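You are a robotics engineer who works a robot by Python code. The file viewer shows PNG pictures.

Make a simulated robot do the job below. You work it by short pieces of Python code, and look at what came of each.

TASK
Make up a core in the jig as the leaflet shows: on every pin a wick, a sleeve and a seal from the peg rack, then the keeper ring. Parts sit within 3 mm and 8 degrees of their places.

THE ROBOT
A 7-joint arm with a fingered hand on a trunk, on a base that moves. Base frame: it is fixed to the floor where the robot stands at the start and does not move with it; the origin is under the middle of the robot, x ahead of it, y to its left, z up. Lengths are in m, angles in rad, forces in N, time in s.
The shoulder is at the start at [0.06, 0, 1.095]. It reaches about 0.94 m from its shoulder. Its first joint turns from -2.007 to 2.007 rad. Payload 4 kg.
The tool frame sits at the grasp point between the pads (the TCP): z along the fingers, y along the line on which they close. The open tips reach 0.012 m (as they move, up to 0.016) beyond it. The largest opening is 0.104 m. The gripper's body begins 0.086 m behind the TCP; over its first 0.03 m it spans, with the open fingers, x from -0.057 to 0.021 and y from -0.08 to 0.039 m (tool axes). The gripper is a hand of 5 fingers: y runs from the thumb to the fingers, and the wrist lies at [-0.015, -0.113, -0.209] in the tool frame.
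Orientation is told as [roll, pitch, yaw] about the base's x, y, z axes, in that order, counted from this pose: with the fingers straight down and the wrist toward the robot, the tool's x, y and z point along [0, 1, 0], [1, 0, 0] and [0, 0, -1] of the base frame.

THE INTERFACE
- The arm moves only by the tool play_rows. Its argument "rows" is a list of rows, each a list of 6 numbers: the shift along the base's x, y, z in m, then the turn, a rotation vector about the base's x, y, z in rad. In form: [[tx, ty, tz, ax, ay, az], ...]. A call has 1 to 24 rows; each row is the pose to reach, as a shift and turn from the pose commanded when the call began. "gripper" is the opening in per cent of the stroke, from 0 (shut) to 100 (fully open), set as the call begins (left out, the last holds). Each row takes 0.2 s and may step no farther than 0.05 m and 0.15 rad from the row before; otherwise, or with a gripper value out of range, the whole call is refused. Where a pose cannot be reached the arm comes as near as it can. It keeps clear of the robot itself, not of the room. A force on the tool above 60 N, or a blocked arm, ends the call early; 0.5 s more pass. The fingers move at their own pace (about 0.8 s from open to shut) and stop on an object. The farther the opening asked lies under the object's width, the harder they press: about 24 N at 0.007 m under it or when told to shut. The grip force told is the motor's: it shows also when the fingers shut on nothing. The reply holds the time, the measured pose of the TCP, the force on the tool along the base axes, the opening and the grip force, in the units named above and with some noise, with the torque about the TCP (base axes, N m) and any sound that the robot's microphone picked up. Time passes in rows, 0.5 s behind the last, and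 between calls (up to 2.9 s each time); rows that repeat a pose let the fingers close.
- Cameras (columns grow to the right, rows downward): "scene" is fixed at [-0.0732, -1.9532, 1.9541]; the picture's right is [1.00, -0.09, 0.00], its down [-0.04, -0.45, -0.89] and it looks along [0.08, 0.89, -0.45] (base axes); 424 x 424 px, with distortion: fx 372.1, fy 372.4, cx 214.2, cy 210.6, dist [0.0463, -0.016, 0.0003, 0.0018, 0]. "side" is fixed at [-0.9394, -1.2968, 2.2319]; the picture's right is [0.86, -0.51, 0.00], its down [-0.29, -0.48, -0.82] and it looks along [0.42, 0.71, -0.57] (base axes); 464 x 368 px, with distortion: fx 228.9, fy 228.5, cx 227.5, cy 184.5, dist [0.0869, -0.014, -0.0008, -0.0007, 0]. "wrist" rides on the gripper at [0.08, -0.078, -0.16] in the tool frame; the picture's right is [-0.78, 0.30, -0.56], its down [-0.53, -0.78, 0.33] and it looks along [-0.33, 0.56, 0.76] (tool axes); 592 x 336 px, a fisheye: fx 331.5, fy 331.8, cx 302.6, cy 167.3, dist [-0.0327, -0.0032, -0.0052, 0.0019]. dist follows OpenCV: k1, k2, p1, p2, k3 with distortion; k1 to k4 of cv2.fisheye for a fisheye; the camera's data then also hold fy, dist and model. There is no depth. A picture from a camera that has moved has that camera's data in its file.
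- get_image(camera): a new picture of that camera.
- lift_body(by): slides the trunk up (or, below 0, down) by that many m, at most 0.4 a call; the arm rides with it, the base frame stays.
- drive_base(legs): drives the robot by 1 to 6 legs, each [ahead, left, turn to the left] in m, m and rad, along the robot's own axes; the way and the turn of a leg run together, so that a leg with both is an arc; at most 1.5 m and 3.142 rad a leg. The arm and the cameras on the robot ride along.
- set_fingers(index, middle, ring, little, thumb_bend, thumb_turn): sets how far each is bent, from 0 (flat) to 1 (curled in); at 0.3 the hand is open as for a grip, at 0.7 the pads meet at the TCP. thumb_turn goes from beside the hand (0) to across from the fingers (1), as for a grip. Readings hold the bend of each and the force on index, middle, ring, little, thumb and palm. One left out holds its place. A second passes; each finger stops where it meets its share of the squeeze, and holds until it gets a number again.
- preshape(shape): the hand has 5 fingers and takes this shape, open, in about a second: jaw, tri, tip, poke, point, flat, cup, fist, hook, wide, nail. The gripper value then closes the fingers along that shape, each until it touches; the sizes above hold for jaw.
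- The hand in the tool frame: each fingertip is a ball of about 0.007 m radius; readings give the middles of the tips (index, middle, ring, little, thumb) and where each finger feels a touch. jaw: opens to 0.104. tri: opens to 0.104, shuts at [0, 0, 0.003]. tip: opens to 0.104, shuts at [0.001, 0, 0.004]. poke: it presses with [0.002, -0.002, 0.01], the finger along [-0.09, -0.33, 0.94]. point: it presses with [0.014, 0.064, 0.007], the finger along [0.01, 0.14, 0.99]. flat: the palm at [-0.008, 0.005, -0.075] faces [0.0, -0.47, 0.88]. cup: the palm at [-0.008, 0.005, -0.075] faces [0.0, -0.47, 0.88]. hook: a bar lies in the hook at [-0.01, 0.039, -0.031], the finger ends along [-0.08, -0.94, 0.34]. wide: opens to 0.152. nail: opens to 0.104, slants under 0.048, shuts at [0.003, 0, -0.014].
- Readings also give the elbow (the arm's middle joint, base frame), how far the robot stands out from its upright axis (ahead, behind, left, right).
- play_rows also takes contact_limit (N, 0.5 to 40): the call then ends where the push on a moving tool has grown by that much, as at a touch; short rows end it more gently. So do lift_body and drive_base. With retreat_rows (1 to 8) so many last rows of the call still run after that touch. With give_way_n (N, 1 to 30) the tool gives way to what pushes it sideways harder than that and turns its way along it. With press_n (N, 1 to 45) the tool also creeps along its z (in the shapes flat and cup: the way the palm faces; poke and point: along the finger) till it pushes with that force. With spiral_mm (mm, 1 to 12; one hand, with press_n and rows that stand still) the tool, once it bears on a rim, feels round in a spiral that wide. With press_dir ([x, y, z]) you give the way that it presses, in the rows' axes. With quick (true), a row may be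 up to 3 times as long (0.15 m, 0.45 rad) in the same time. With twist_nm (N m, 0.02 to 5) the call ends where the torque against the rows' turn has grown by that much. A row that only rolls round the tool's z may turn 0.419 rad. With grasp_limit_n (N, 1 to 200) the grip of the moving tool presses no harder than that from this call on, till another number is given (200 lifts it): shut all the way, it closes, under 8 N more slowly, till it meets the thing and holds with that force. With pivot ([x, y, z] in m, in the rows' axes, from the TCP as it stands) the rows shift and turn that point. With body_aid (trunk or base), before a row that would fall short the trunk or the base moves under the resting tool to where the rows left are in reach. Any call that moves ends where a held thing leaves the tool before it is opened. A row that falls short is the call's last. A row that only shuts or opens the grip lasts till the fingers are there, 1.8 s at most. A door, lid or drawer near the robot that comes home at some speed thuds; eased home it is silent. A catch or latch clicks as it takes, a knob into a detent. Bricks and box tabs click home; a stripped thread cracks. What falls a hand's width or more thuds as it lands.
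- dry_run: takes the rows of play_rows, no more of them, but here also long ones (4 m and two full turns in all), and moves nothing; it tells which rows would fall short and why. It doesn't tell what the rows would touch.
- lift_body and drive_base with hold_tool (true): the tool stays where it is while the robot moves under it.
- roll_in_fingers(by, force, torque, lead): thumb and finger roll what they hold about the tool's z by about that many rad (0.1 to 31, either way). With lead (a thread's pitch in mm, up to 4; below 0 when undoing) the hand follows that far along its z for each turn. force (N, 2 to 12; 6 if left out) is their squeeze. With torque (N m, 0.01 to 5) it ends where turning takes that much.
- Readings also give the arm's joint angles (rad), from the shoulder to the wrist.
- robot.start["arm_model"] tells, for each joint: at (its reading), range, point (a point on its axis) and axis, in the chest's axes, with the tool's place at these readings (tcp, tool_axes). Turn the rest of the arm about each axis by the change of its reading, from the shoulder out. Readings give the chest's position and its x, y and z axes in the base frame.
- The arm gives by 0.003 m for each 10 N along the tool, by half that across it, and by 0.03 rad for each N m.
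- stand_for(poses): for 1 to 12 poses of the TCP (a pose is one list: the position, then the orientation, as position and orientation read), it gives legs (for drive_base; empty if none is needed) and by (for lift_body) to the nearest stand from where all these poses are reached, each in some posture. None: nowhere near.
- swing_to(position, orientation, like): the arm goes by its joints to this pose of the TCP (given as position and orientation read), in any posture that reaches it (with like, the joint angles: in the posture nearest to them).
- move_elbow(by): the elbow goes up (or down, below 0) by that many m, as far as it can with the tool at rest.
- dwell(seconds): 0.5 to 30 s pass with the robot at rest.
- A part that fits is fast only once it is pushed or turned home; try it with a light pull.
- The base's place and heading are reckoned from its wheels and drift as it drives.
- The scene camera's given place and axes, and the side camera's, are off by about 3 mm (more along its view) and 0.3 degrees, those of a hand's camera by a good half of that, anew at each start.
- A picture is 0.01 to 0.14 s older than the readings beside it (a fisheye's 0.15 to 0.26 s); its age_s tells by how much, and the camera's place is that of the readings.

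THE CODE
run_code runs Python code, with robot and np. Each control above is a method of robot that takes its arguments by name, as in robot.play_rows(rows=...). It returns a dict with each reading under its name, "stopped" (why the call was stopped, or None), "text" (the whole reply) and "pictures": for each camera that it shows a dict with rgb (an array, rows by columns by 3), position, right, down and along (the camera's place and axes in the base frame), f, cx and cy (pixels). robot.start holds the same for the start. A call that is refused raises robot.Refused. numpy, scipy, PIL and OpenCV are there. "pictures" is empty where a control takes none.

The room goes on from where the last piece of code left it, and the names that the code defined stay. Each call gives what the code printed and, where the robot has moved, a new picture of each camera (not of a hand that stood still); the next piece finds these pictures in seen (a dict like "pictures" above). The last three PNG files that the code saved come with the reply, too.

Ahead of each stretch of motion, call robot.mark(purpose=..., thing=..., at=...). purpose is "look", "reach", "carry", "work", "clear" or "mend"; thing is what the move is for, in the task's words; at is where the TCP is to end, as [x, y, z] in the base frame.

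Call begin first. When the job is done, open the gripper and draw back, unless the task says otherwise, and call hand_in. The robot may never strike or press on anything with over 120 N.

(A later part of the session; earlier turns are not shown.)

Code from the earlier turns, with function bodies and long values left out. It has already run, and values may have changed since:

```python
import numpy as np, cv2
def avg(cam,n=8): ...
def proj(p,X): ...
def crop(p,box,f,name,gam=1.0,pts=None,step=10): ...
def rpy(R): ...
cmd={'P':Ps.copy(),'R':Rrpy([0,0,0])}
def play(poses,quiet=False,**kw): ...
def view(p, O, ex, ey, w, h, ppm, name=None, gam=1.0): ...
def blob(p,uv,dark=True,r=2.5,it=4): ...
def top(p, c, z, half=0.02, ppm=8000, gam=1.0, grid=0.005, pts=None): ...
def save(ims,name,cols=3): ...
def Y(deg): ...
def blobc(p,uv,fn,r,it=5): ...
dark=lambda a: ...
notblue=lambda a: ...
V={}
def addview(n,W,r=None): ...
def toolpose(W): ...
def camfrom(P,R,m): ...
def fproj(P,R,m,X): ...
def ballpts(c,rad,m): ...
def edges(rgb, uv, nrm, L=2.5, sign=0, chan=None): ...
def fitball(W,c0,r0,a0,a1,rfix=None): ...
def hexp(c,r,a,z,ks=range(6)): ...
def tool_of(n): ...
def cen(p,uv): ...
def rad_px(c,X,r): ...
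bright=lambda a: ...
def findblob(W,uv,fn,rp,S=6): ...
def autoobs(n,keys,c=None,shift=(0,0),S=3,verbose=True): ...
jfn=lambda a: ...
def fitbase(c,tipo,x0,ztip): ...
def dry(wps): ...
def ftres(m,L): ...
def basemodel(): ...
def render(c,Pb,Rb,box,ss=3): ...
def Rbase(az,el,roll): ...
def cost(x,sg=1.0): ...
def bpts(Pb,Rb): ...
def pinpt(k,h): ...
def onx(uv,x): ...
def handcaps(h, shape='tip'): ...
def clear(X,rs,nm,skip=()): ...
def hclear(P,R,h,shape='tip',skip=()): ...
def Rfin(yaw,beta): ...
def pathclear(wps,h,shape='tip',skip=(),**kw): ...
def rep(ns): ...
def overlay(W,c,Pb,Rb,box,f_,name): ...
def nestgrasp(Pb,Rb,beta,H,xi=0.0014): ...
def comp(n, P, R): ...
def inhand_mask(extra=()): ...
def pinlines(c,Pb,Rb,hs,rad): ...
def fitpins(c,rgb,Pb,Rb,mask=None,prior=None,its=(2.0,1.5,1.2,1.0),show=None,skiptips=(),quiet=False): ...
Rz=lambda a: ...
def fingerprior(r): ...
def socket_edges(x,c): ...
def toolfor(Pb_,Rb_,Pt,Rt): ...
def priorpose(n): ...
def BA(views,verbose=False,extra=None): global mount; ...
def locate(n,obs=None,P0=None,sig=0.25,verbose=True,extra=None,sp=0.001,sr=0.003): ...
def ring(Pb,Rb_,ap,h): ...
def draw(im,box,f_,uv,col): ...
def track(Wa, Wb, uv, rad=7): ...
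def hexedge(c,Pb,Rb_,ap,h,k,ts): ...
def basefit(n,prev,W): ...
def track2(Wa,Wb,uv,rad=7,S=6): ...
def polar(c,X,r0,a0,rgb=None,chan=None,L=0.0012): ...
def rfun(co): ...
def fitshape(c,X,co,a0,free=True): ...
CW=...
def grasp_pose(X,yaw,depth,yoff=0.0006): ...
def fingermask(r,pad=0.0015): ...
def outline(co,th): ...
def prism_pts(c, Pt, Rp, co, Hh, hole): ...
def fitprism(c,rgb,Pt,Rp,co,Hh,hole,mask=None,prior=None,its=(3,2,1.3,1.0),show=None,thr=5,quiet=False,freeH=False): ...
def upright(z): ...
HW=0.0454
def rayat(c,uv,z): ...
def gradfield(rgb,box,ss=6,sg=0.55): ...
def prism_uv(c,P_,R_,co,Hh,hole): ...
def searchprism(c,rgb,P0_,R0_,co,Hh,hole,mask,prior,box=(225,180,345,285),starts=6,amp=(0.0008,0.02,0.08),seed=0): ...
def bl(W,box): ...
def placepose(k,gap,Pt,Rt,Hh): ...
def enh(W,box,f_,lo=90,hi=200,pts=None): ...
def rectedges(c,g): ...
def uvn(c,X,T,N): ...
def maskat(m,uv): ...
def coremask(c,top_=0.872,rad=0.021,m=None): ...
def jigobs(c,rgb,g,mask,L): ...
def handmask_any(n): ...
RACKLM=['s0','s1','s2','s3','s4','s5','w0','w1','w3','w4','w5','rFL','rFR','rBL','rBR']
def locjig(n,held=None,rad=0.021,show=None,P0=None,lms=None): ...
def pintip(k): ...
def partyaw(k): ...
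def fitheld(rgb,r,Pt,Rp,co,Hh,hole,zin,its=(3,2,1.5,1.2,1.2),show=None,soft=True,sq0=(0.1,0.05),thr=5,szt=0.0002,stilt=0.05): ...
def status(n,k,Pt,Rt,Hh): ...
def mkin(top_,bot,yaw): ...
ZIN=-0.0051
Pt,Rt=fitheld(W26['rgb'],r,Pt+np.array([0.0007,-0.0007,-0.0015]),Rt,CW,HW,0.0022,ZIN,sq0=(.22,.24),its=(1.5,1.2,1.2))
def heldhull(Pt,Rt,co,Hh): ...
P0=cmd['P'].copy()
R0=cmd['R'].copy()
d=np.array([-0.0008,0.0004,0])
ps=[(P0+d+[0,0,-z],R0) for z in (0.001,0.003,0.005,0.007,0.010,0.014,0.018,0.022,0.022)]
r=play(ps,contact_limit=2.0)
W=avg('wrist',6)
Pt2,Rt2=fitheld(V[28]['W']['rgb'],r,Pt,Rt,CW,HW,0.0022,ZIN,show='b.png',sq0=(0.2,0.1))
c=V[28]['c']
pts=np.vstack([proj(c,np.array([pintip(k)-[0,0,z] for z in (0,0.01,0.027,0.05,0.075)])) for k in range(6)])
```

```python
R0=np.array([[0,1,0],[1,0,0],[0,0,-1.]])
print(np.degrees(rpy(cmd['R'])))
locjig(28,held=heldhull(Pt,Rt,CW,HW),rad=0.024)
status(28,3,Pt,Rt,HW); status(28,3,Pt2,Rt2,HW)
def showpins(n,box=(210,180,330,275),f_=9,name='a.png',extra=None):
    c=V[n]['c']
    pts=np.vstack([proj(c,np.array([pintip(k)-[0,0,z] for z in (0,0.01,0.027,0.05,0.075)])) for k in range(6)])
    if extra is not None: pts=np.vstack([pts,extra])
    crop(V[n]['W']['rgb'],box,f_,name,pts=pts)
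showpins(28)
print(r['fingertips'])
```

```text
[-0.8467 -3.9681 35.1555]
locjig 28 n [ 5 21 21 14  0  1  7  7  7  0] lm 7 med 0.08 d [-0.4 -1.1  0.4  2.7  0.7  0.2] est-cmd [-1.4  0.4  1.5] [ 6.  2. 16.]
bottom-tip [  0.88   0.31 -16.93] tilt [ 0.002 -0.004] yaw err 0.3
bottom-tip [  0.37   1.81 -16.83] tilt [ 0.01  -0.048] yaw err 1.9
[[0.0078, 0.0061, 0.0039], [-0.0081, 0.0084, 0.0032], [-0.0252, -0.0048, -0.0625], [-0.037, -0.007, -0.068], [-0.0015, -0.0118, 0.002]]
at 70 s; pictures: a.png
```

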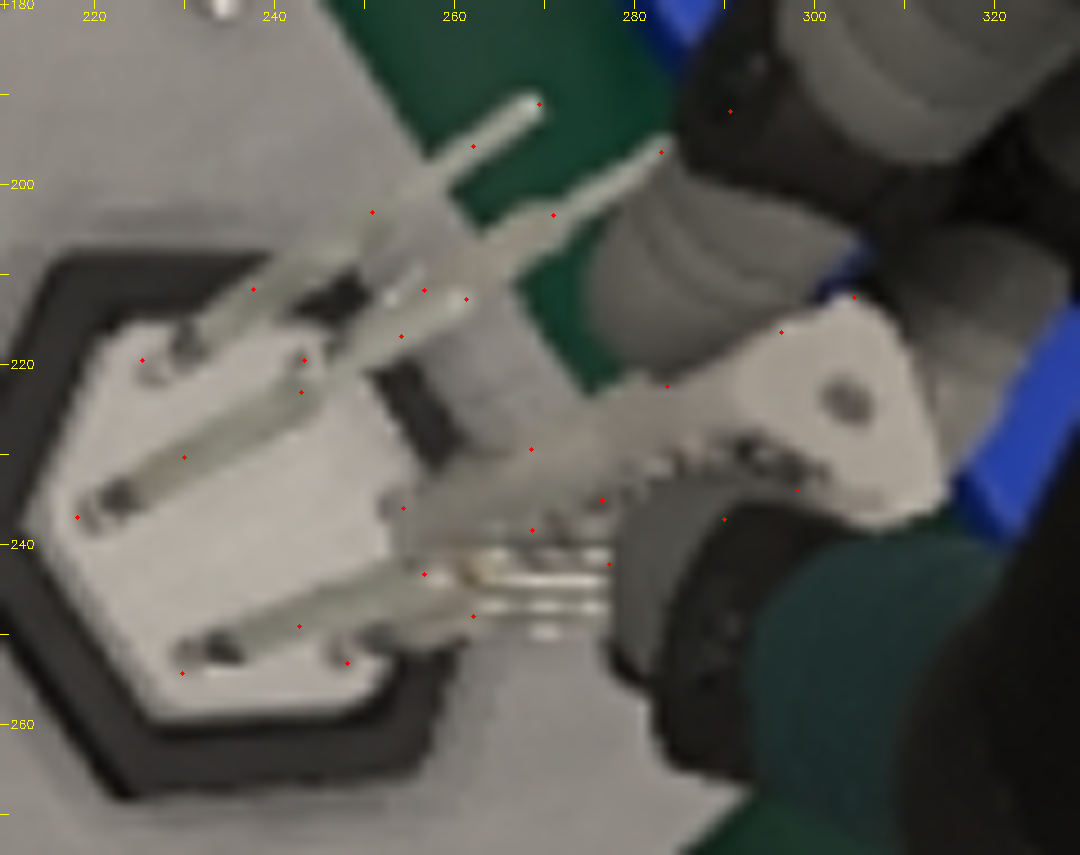

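```python
def rel(ds,**kw):
    Pc,Rc=cmd['P'].copy(),cmd['R'].copy()
    return play([(Pc+np.array(d_,float)*1e-3,Rc) for d_ in ds],**kw)
def look(n,r,box=(200,130,400,330),f_=5,name='a.png',N=6):
    W=avg('wrist',N); addview(n,W,r)
    if name: crop(W['rgb'],box,f_,name)
r=rel([(-0.7,-0.3,-3),(-0.7,-0.3,-6),(-0.7,-0.3,-8.5),(-0.7,-0.3,-10.5),(-0.7,-0.3,-12),(-0.7,-0.3,-13.5),(-0.7,-0.3,-13.5),(-0.7,-0.3,-13.5)],contact_limit=2.5)
print(r['text'][:700])
look(29,r)
locjig(29,held=heldhull(Pt,Rt,CW,HW),rad=0.024); status(29,3,Pt,Rt,HW)
```

```text
{'stopped': "stopped in row 7: the force on the tool changed by as much as was asked; the commanded pose now lies on the row's line, as far along as the tool got", 'time_s': 72.2, 'position': [0.486, -0.1431, 0.8833], 'orientation': [-0.011, -0.07, 0.631], 'ft_force': [0.3, 0.6, 0.3], 'torque': [0.02, 0.03, -0.03], 'opening': 0.0045, 'finger_force': 4.3, 'finger forces': [2.6, 2.1, 0.0, 0.0, 3.2, 0.0]}
   touch [[0.0043, 0.0034, 0.0041], [-0.005, 0.0054, 0.0032], None, None, [0.0002, -0.0059, 0.0031]]
   joints allow a turn about the tool's z of [4.712, -4.887]
   stopped in row 7 the force on the tool changed by as much as was asked; the commanded pose now lies on the row's line, as far along as the tool got
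time_s: 72.2
position: [0.486, -0.1431, 0.8833]
orientation: [-0.011, -0.07, 0.631]
ft_force: [0.3, 0.6, 0.3]
torque: [0.02, 0.03, -0.03]
opening: 0.0045
finger_force: 4.3
shape: tri
bend: [0.7, 0.69, 1.0, 1.0, 0.67, 1.0]
finger forces: [2.6, 2.1, 0.0, 0.0, 3.2, 0.0]
fingertips: [[0.0088, 0.0072, 0.0041], [-0.0089, 0.008, 0.0037], [-0.0252, -0.0048, -0.0625], [-0.037, -0.007, -0.068], [-0.0004, -0.0109, 0.0027]]
touch: [[0.0043, 0.0034, 0.0041], [-0.005, 0.0054, 0.0032], -, -, [0.0002, -0.0059, 0.0031]]
joint angles: [-0.089, 0.871, -0.904, 1.92, -1.503, -1.244, 0.806]
elbow: [0.3267, 0.0229, 1.3173]
joints allow a turn about the tool's z of: [4.712, -4.887]
trunk travel left (down, up): [-0
locjig 29 n [ 5 21 21 13  0  1  7  7  7  0] lm 7 med 0.11 d [-0.2 -1.3 -0.   2.5  1.1  0.1] est-cmd [-0.7 -1.5 -0.5] [ 5.  4. 17.]
bottom-tip [ -0.95  -0.36 -26.92] tilt [ 0.004 -0.003] yaw err 0.4
at 72 s; pictures: scene, wrist, side, a.png
```

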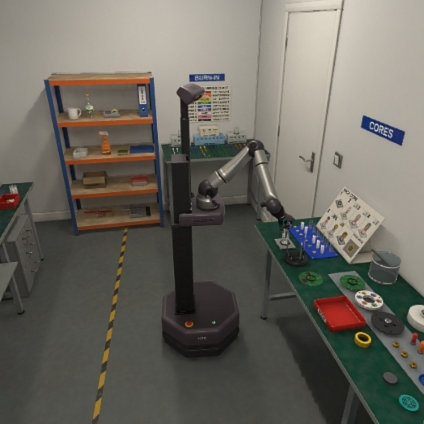

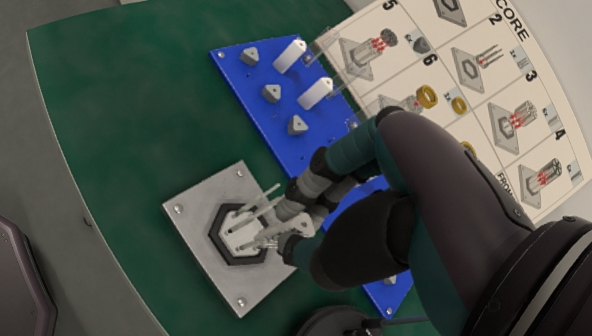

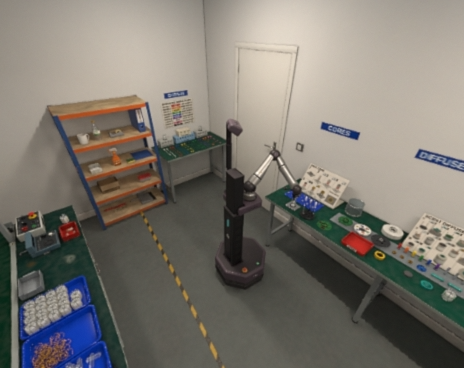

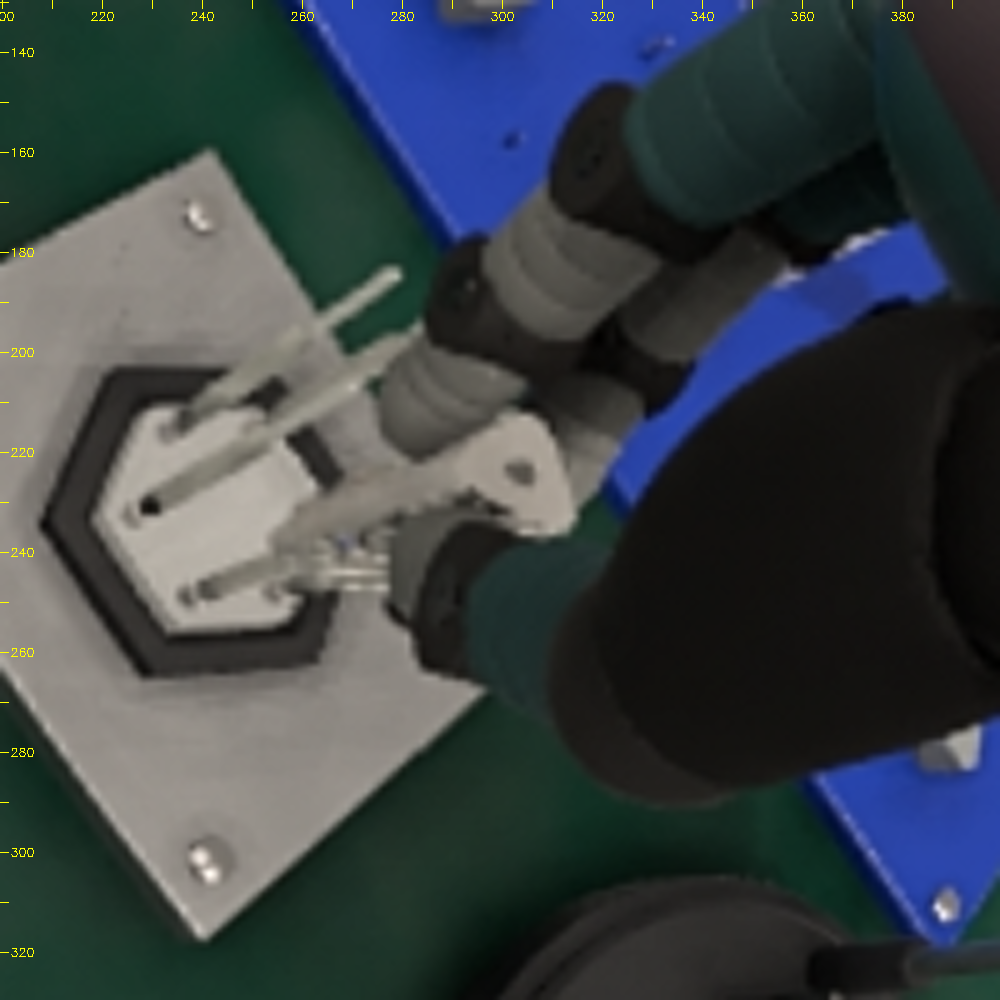

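```python
r=rel([(1.0,0.4,0.3),(1.2,0.45,0),(1.2,0.45,-1),(1.2,0.45,-2),(1.2,0.45,-3),(1.2,0.45,-4),(1.2,0.45,-4),(1.2,0.45,-4)],contact_limit=2.5)
look(30,r)
locjig(30,held=heldhull(Pt,Rt,CW,HW),rad=0.024); status(30,3,Pt,Rt,HW)
Pt2,Rt2=fitheld(V[30]['W']['rgb'],r,Pt,Rt,CW,HW,0.0022,ZIN,show='b.png',sq0=(0.2,0.1))
```

```text
{'stopped': "stopped in row 5: the force on the tool changed by as much as was asked; the commanded pose now lies on the row's line, as far along as the tool got", 'time_s': 73.7, 'position': [0.4873, -0.1436, 0.8831], 'orientation': [-0.011, -0.07, 0.631], 'ft_force': [-0.5, 0.1, 1.4], 'torque': [0.01, 0.02, 0.0], 'opening': 0.0041, 'finger_force': 3.7, 'finger forces': [2.3, 2.6, 0.0, 0.0, 3.4, 0.0]}
   touch [[0.0042, 0.0044, 0.0043], [-0.0037, 0.0037, 0.0031], None, None, [0.0001, -0.0046, 0.0026]]
   joints allow a turn about the tool's z of [4.712, -4.887]
   stopped in row 5 the force on the tool changed by as much as was asked; the commanded pose now lies on the row's line, as far along as the tool got
locjig 30 n [ 5 21 21 13  0  1  7  7  7  0] lm 7 med 0.09 d [-0.9 -0.5  0.6  1.6  1.7  0.6] est-cmd [-1.  -0.3 -0. ] [ 5.  3. 16.]
bottom-tip [  0.07   0.35 -26.67] tilt [ 0.003 -0.003] yaw err 0.4
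held n [ 1 34 27 10 15] med 0.22 top [-0.69  0.46 -5.13] bottom [-0.02 -2.05 40.19] yaw 4.5 +- 1.5 sq [0.26 0.09 0.19]
at 74 s; pictures: scene, wrist, side, a.png, b.png
```

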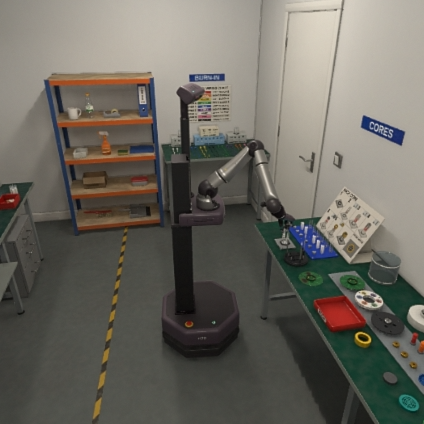

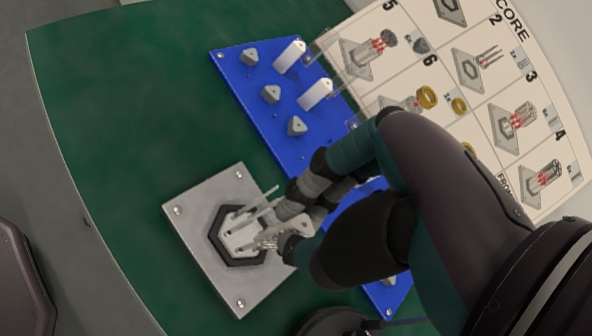

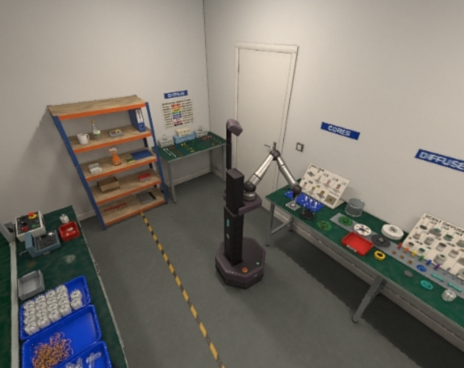

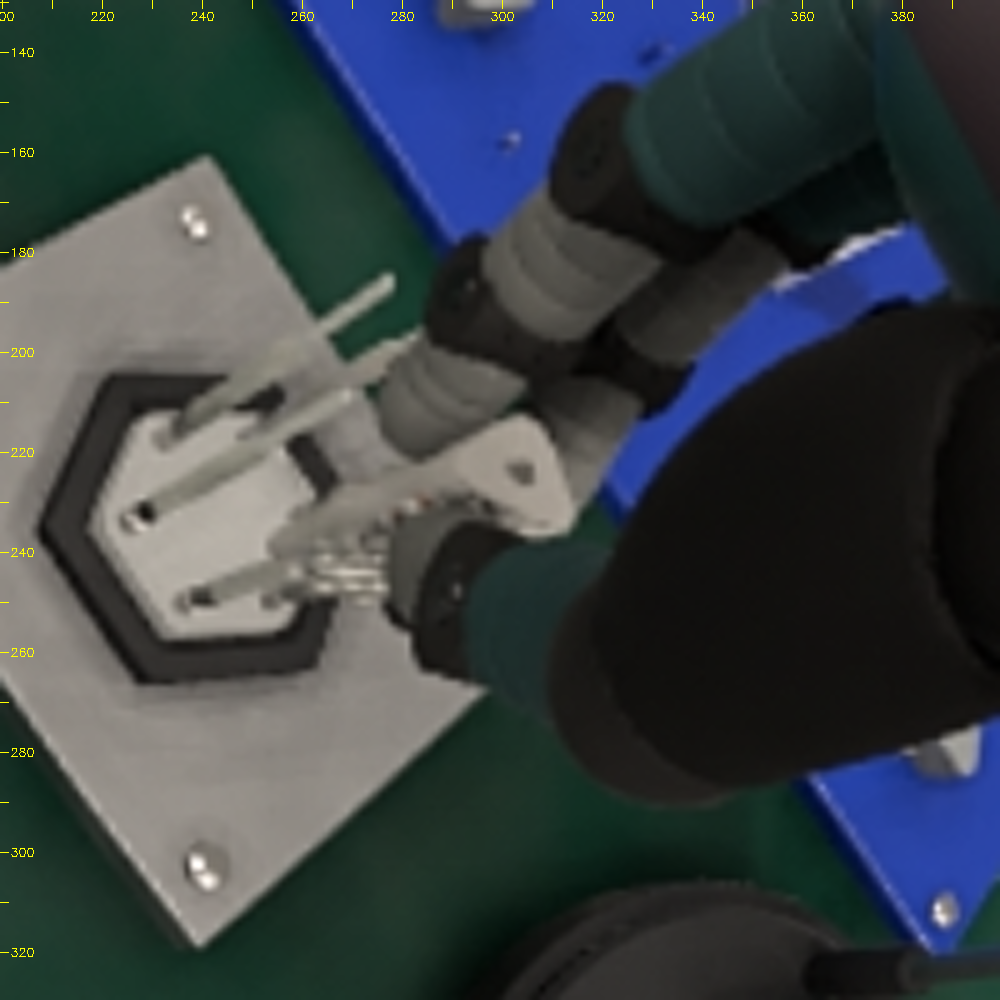

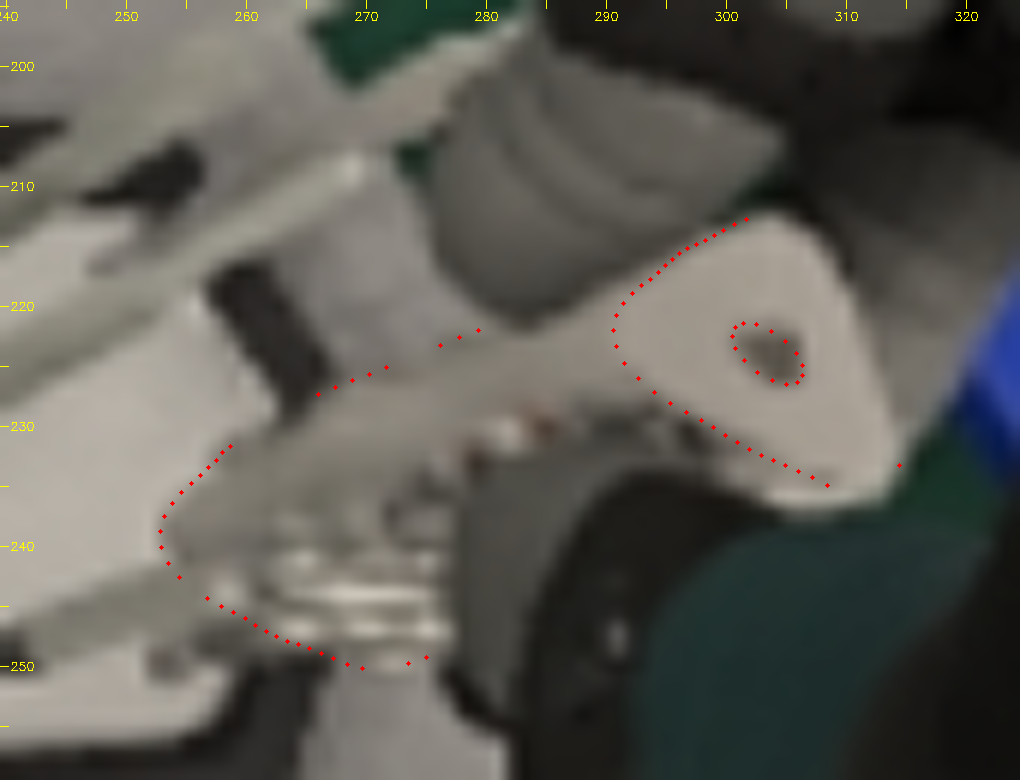

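```python
ims=[]
for n in range(0,31):
    if n in V:
        im=cv2.resize(V[n]['W']['rgb'],None,fx=0.5,fy=0.5,interpolation=cv2.INTER_AREA).copy(); cv2.putText(im,str(n),(5,20),0,0.7,(255,255,0),2); ims.append(im)
save(ims,'a.png',cols=5)
```

```text
at 74 s; pictures: a.png
```

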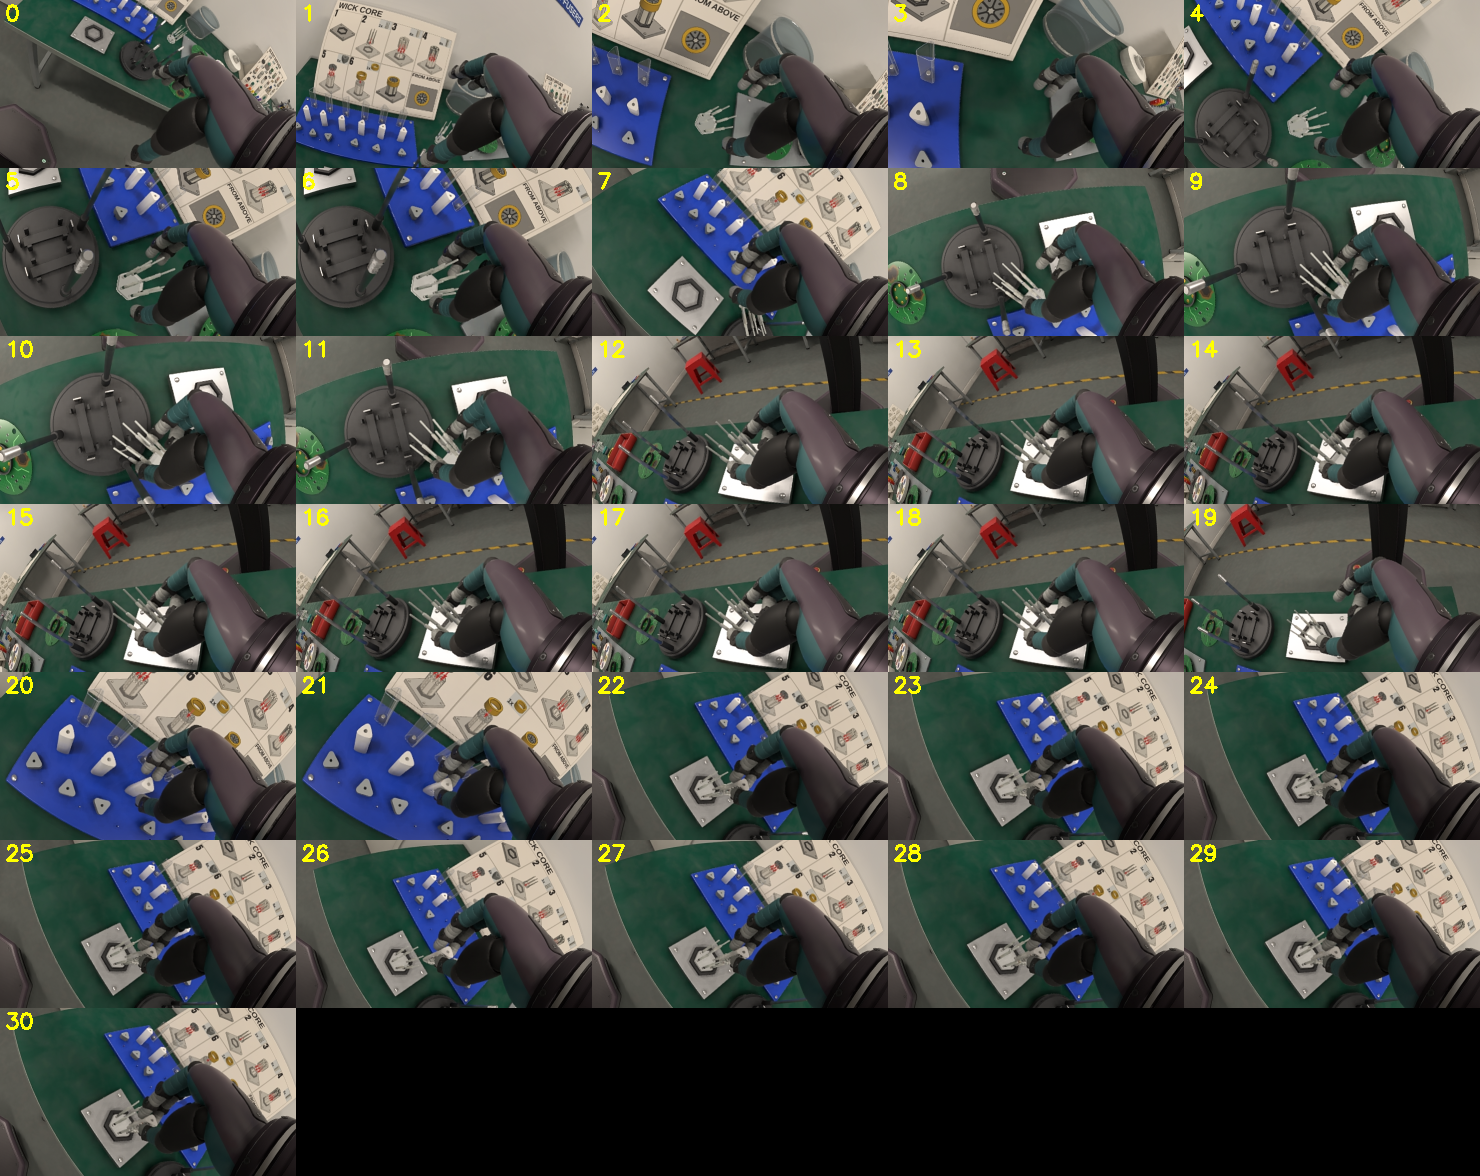

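```python
crop(V[12]['W']['rgb'],(190,160,330,270),8,'a.png')
crop(V[1]['W']['rgb'],(30,0,330,240),4,'b.png')
crop(V[6]['W']['rgb'],(220,150,360,270),8,'c.png')
```

```text
at 74 s; pictures: a.png, b.png, c.png
```

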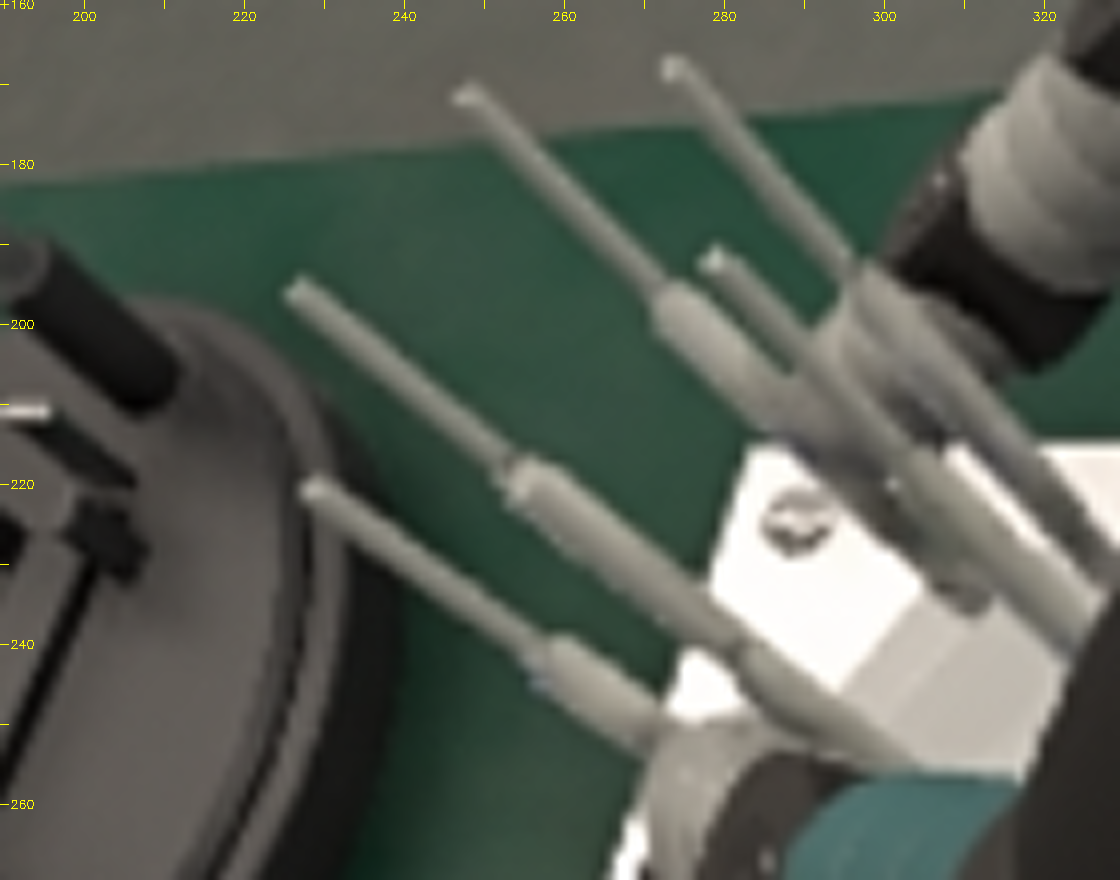

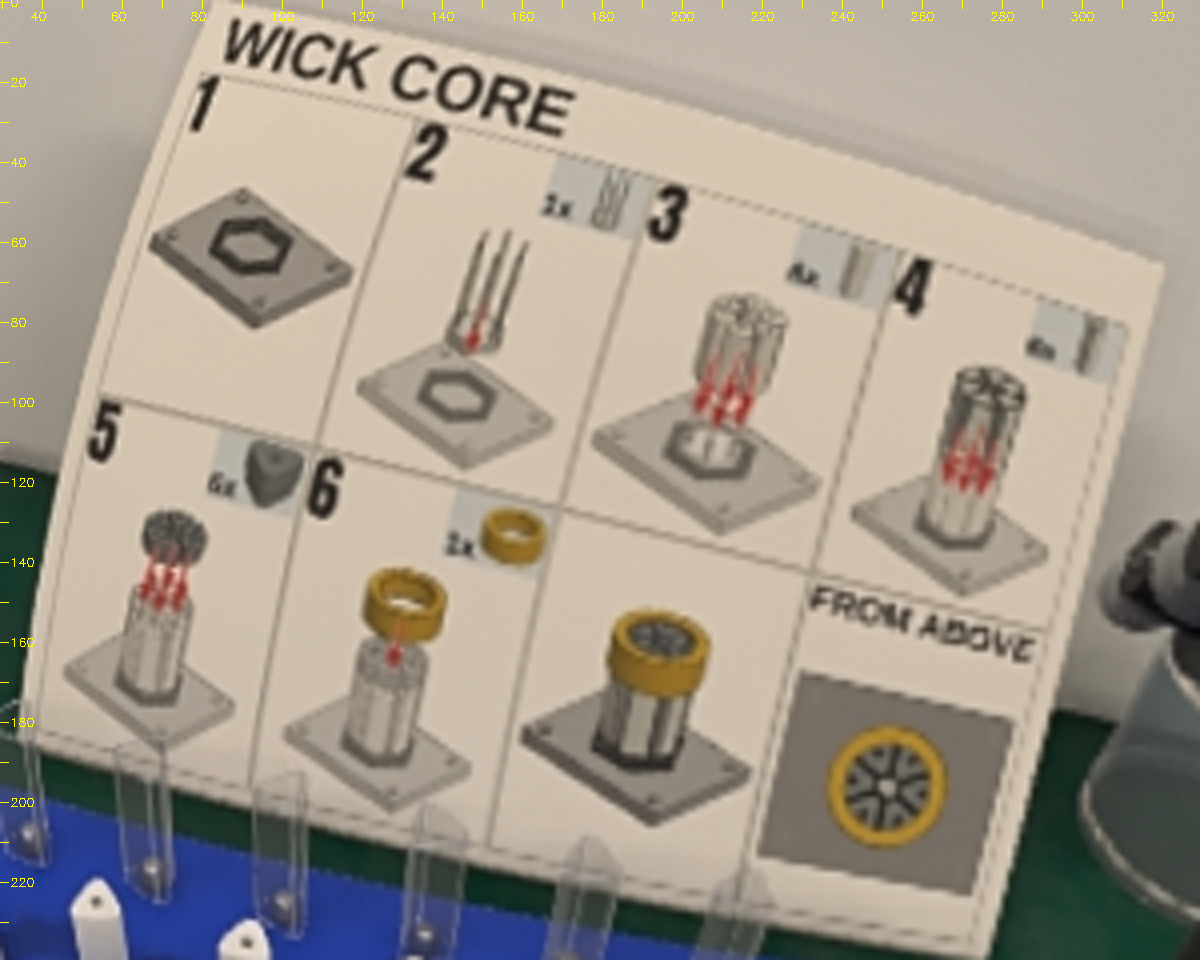

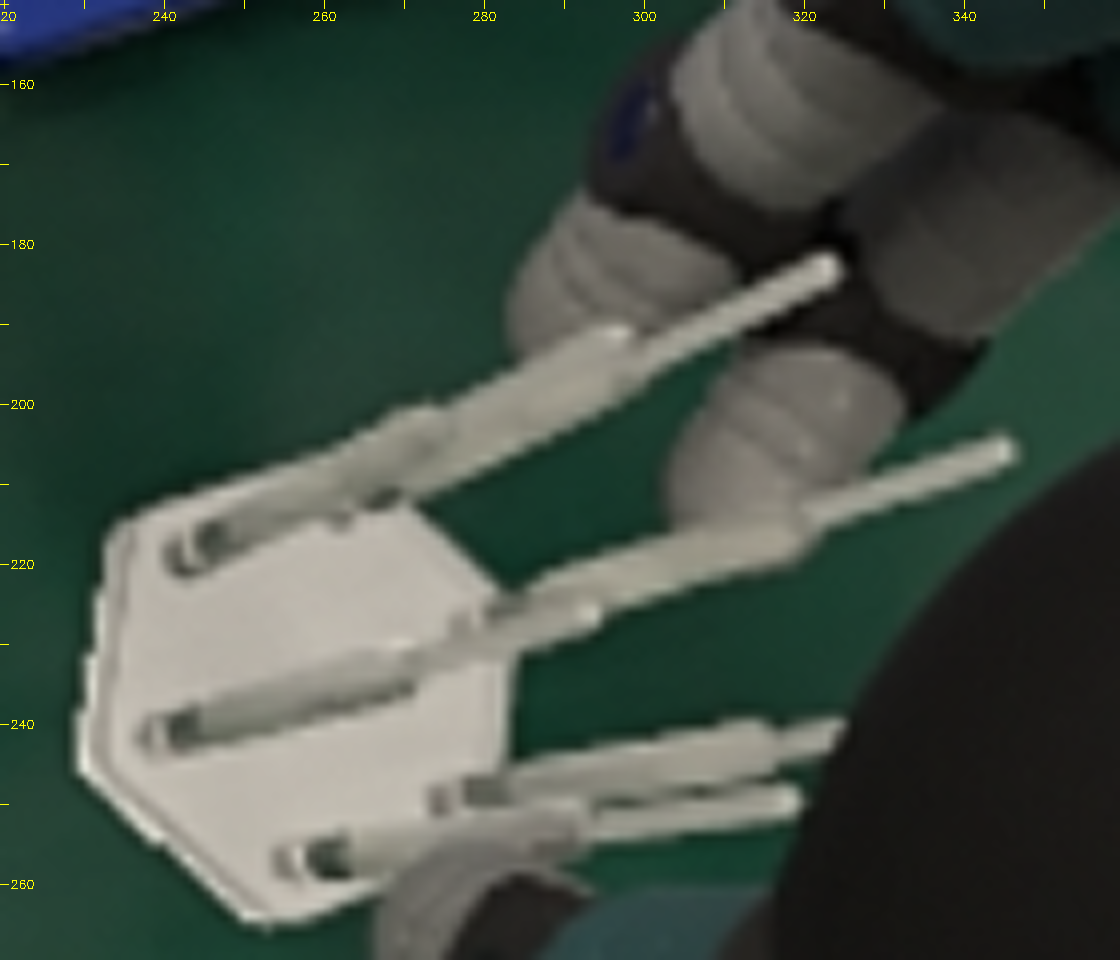

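```python
ds=[]
for i in range(1,19):
    u=i/18; rr=1.3*min(1,u*1.25); a_=i*2*np.pi/6.5
    ds.append((rr*np.cos(a_),rr*np.sin(a_)-0.2,-1.0-0.8*u))
ds+=[(0.3,0.2,-1.8),(0,-0.2,-1.8),(0,-0.2,-1.8),(0,-0.2,-1.8),(0,-0.2,-1.8)]
r=rel(ds,contact_limit=7)
print(r['text'][:600])
look(31,r)
locjig(31,held=heldhull(Pt,Rt,CW,HW),rad=0.024); status(31,3,Pt,Rt,HW)
Pt2,Rt2=fitheld(V[31]['W']['rgb'],r,Pt,Rt,CW,HW,0.0022,ZIN,show='b.png',sq0=(0.2,0.1),szt=0.002)
```

```text
{'stopped': None, 'time_s': 78.5, 'position': [0.4874, -0.145, 0.8827], 'orientation': [-0.011, -0.071, 0.631], 'ft_force': [0.4, 0.4, 3.8], 'torque': [0.0, -0.04, -0.01], 'opening': 0.005, 'finger_force': 4.3, 'finger forces': [2.8, 2.9, 0.0, 0.0, 3.0, 0.0]}
   mean force [-0.11, 0.37, 3.4]
   touch [[0.0038, 0.0044, 0.0041], [-0.0035, 0.005, 0.0022], None, None, [-0.0001, -0.0048, 0.0033]]
   joints allow a turn about the tool's z of [4.712, -4.887]
time_s: 78.5
position: [0.4874, -0.145, 0.8827]
orientation: [-0.011, -0.071, 0.631]
ft_force: [0.4, 0.4, 3.8]
mean force: [-0.11, 0.37, 3.4]
torque: [0.0, -0.04, -0.01]
opening: 0.005
finger_force: 4.3
shape: tri
bend: [0.69, 0.7, 1.0, 1.0, 0.67, 1.0]
finger forces: [2.8, 2.9, 0.0, 0.0, 3.0, 0.0]
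fingertips: [[0.0088, 0.0072, 0.0041], [-0.0081, 0.0077, 0.0031], [-0.0252, -0.0048, -0.0625], [-0.037, -0.007, -0.068], [-0.0001, -0.0116, 0.0017]]
touch: [[0.0038, 0.0044, 0.0041], [-0.0035, 0.005, 0.0022], -, -, [-0.0001, -0.0048, 0.0033]]
joint angles: [-0.084, 0.874, -0.899, 1.915, -1.503, -1.24
locjig 31 n [ 5 21 21 13  0  1  7  7  7  0] lm 7 med 0.11 d [ 0.  -0.5 -0.6  0.9  1.5 -0. ] est-cmd [-0.9 -1.1  0.3] [ 5.  3. 16.]
bottom-tip [  0.21  -0.59 -28.13] tilt [ 0.003 -0.003] yaw err 0.3
held n [ 2 34 27 10 15] med 0.23 top [-0.24  0.48 -6.89] bottom [ 1.47 -2.8  38.36] yaw 5.2 +- 1.4 sq [0.19 0.11 0.01]
at 78 s; pictures: scene, wrist, side, a.png, b.png
```

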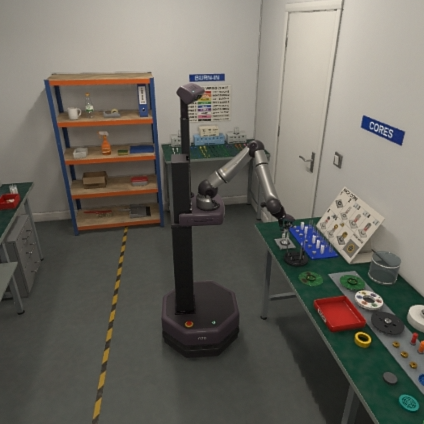

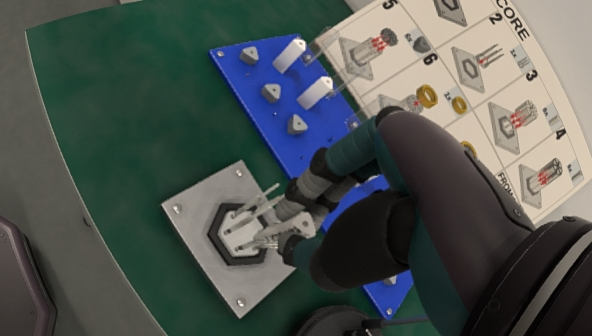

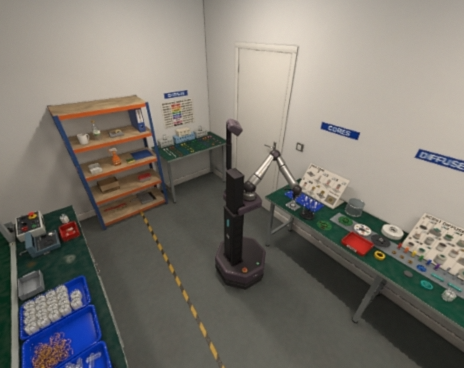

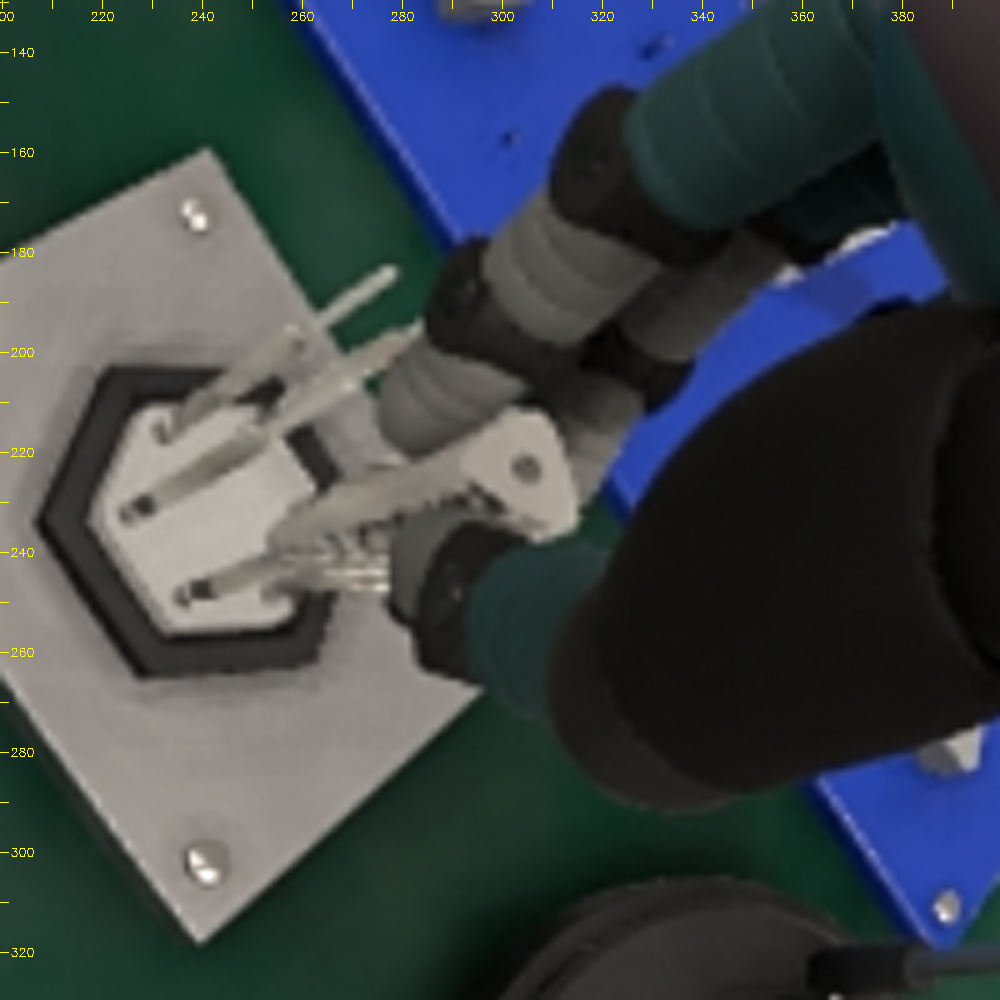

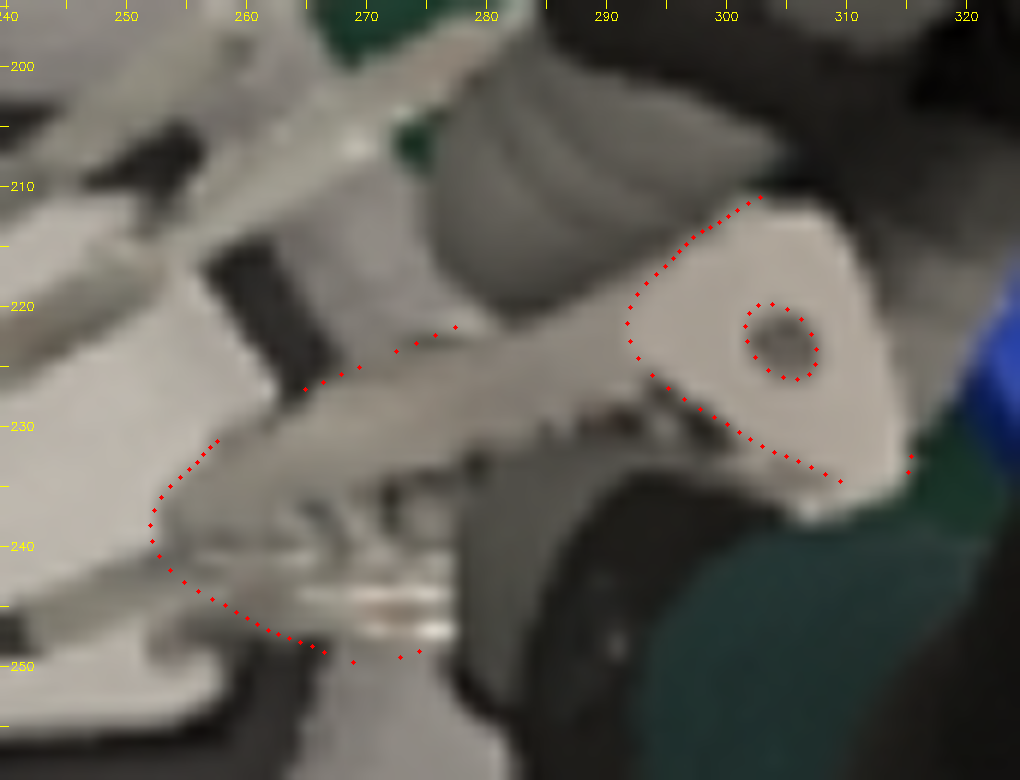

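```python
robot.mark(purpose='mend',thing='wick',at=[float(x) for x in cmd['P']+[0,0,0.013]])
r=rel([(0,0.4,3),(0,0.4,7),(0,0.4,11),(0,0.4,13),(0,0.4,13)],quiet=True)
robot.mark(purpose='clear',thing='wick',at=[float(x) for x in cmd['P']])
r=rel([(0,0,0)]*2,gripper=24)
print(r['text'][:500])
look(32,r)
```

```text
{'stopped': None, 'time_s': 81.4, 'position': [0.4874, -0.1431, 0.896], 'orientation': [-0.011, -0.071, 0.631], 'ft_force': [0.1, 0.5, -0.2], 'torque': [0.01, 0.0, -0.01], 'opening': 0.027, 'finger_force': 0.2, 'finger forces': [0.0, 0.0, 0.1, 0.0, 0.0, 0.1]}
   mean force [-0.04, 0.11, 0.05]
   joints allow a turn about the tool's z of [4.712, -4.887]
time_s: 81.4
position: [0.4874, -0.1431, 0.896]
orientation: [-0.011, -0.071, 0.631]
ft_force: [0.1, 0.5, -0.2]
mean force: [-0.04, 0.11, 0.05]
torque: [0.01, 0.0, -0.01]
opening: 0.027
finger_force: 0.2
shape: tri
bend: [0.6, 0.6, 0.95, 0.96, 0.59, 1.0]
finger forces: [0.0, 0.0, 0.1, 0.0, 0.0, 0.1]
fingertips: [[0.0087, 0.0203, 0.0031], [-0.0086, 0.02, 0.003], [-0.0251, -0.0065, -0.0546], [-0.0365, -0.0081, -0.0619], [0.0002, -0.0205, 0.0035]]
joint angles: [-0.099, 0.845, -0.916, 1.918, -1.529
at 81 s; pictures: scene, wrist, side, a.png
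```

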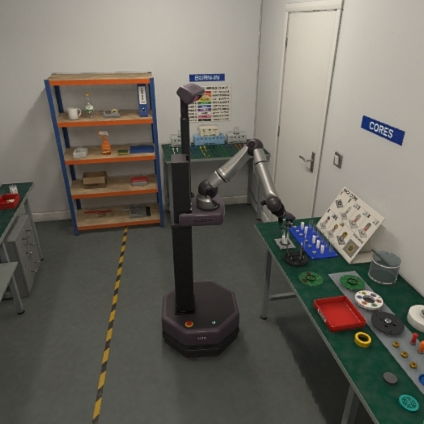

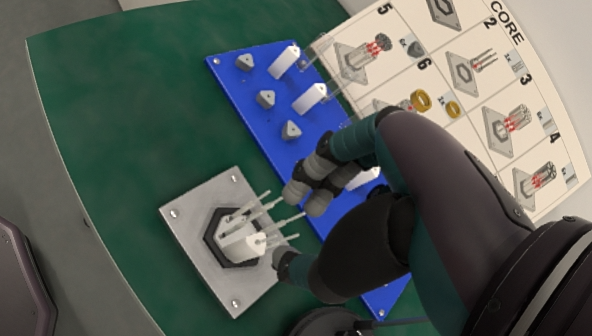

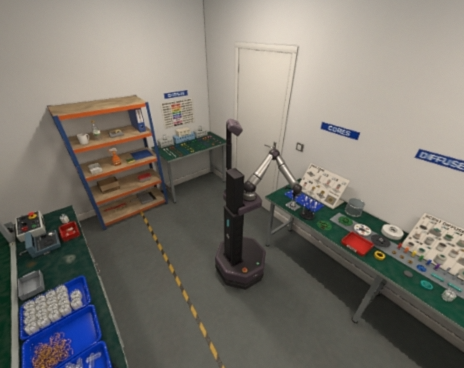

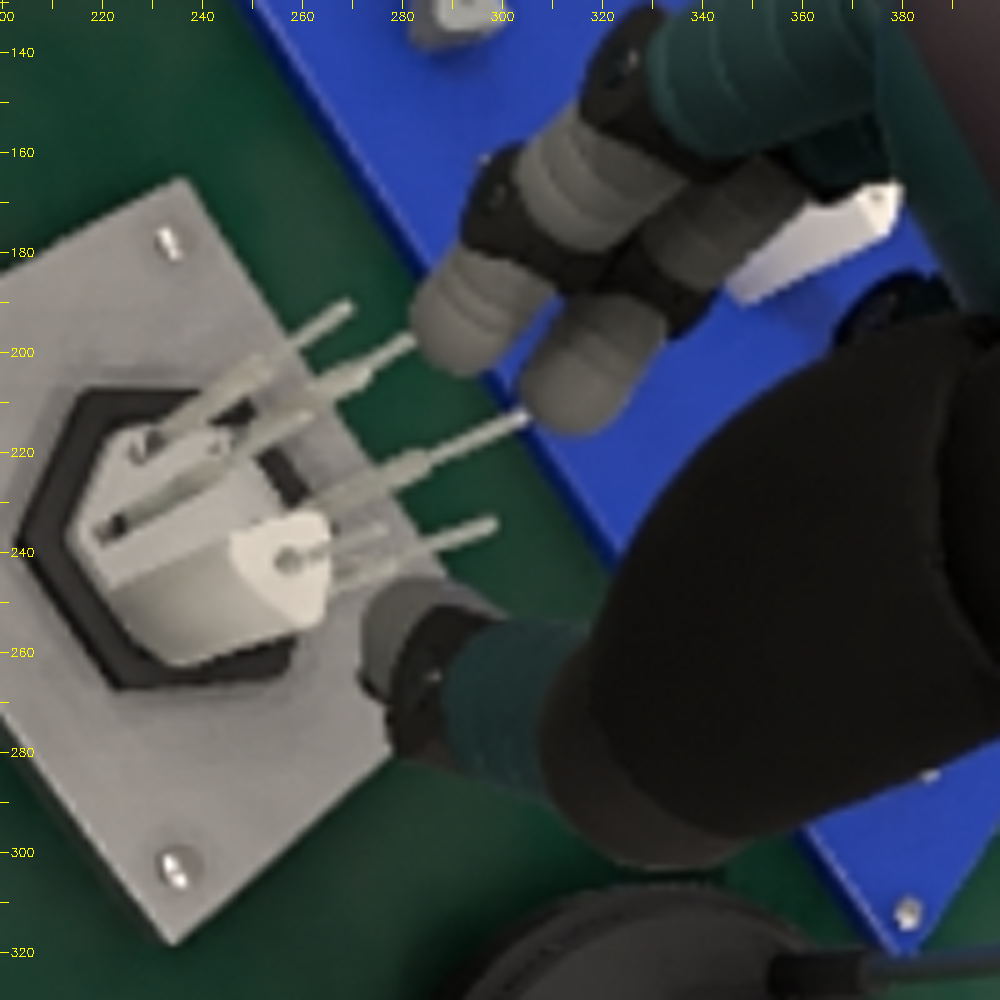

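```python
print(r['text'][500:])
locjig(32,rad=0.026)
def fitonpin(n,k,co,Hh,hole,ztop,yaw0=None,show=None,sxy=0.0003,sz=0.004,mask=None,its=(3,2,1.3,1.0),stilt=0.01):
    c=V[n]['c']; X=pintip(k).copy(); X[2]=ztop; yaw0=partyaw(k) if yaw0 is None else yaw0
    pr=lambda P_,R_:[R_[0,2]/stilt,R_[1,2]/stilt,(P_[2]-ztop)/sz,(P_[0]-X[0])/sxy,(P_[1]-X[1])/sxy]
    P_,R_=fitprism(c,c['rgb'],X,Rz(np.radians(yaw0)),co,Hh,hole,mask=fingermask(V[n]['r']) if mask is None else mask,prior=pr,show=show,its=its)
    ye=(np.degrees(np.arctan2(R_[1,0],R_[0,0]))-partyaw(k)+60)%120-60
    print('pin',k,'top z',round(P_[2],4),'dxy',np.round((P_-X)[:2]*1e3,2),'yaw err',round(ye,1),'tilt',np.round(R_[:2,2],3)); return P_,R_
fitonpin(32,3,CW,HW,0.0022,0.842,show=((210,205,300,275),12,'a.png'))
```

```text
, -1.244, 0.831]
elbow: [0.3193, 0.0266, 1.3246]
joints allow a turn about the tool's z of: [4.712, -4.887]
trunk travel left (down, up): [-0.672, 0.318]
robot x, y, heading: [0.0017, -0.0054, -0.003]
stands out: [0.542, 0.276, 0.276, 0.287]
chest position: [0.0022, 0.0009, 1.092]
chest axes: [[1.0, 0.0, -0.0015], [0.0, 1.0, -0.0002], [0.0015, 0.0002, 1.0]]
locjig 32 n [ 5 21 21 12  0  0  2  4  2  0] lm 7 med 0.1 d [ 0.1 -0.6 -1.3  1.8  0.7  0.2] est-cmd [-1.1 -0.9 -0.5] [ 5.  3. 17.]
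n [36 24 21 43 15] med px 0.12 bias [ 0.01 -0.07] H 45.4 sd [ 0.29  0.06  0.51  2.37  2.9  12.05]
pin 3 top z 0.8433 dxy [0.06 0.21] yaw err -16.3 tilt [-0.012 -0.008]
at 81 s; pictures: a.png
```

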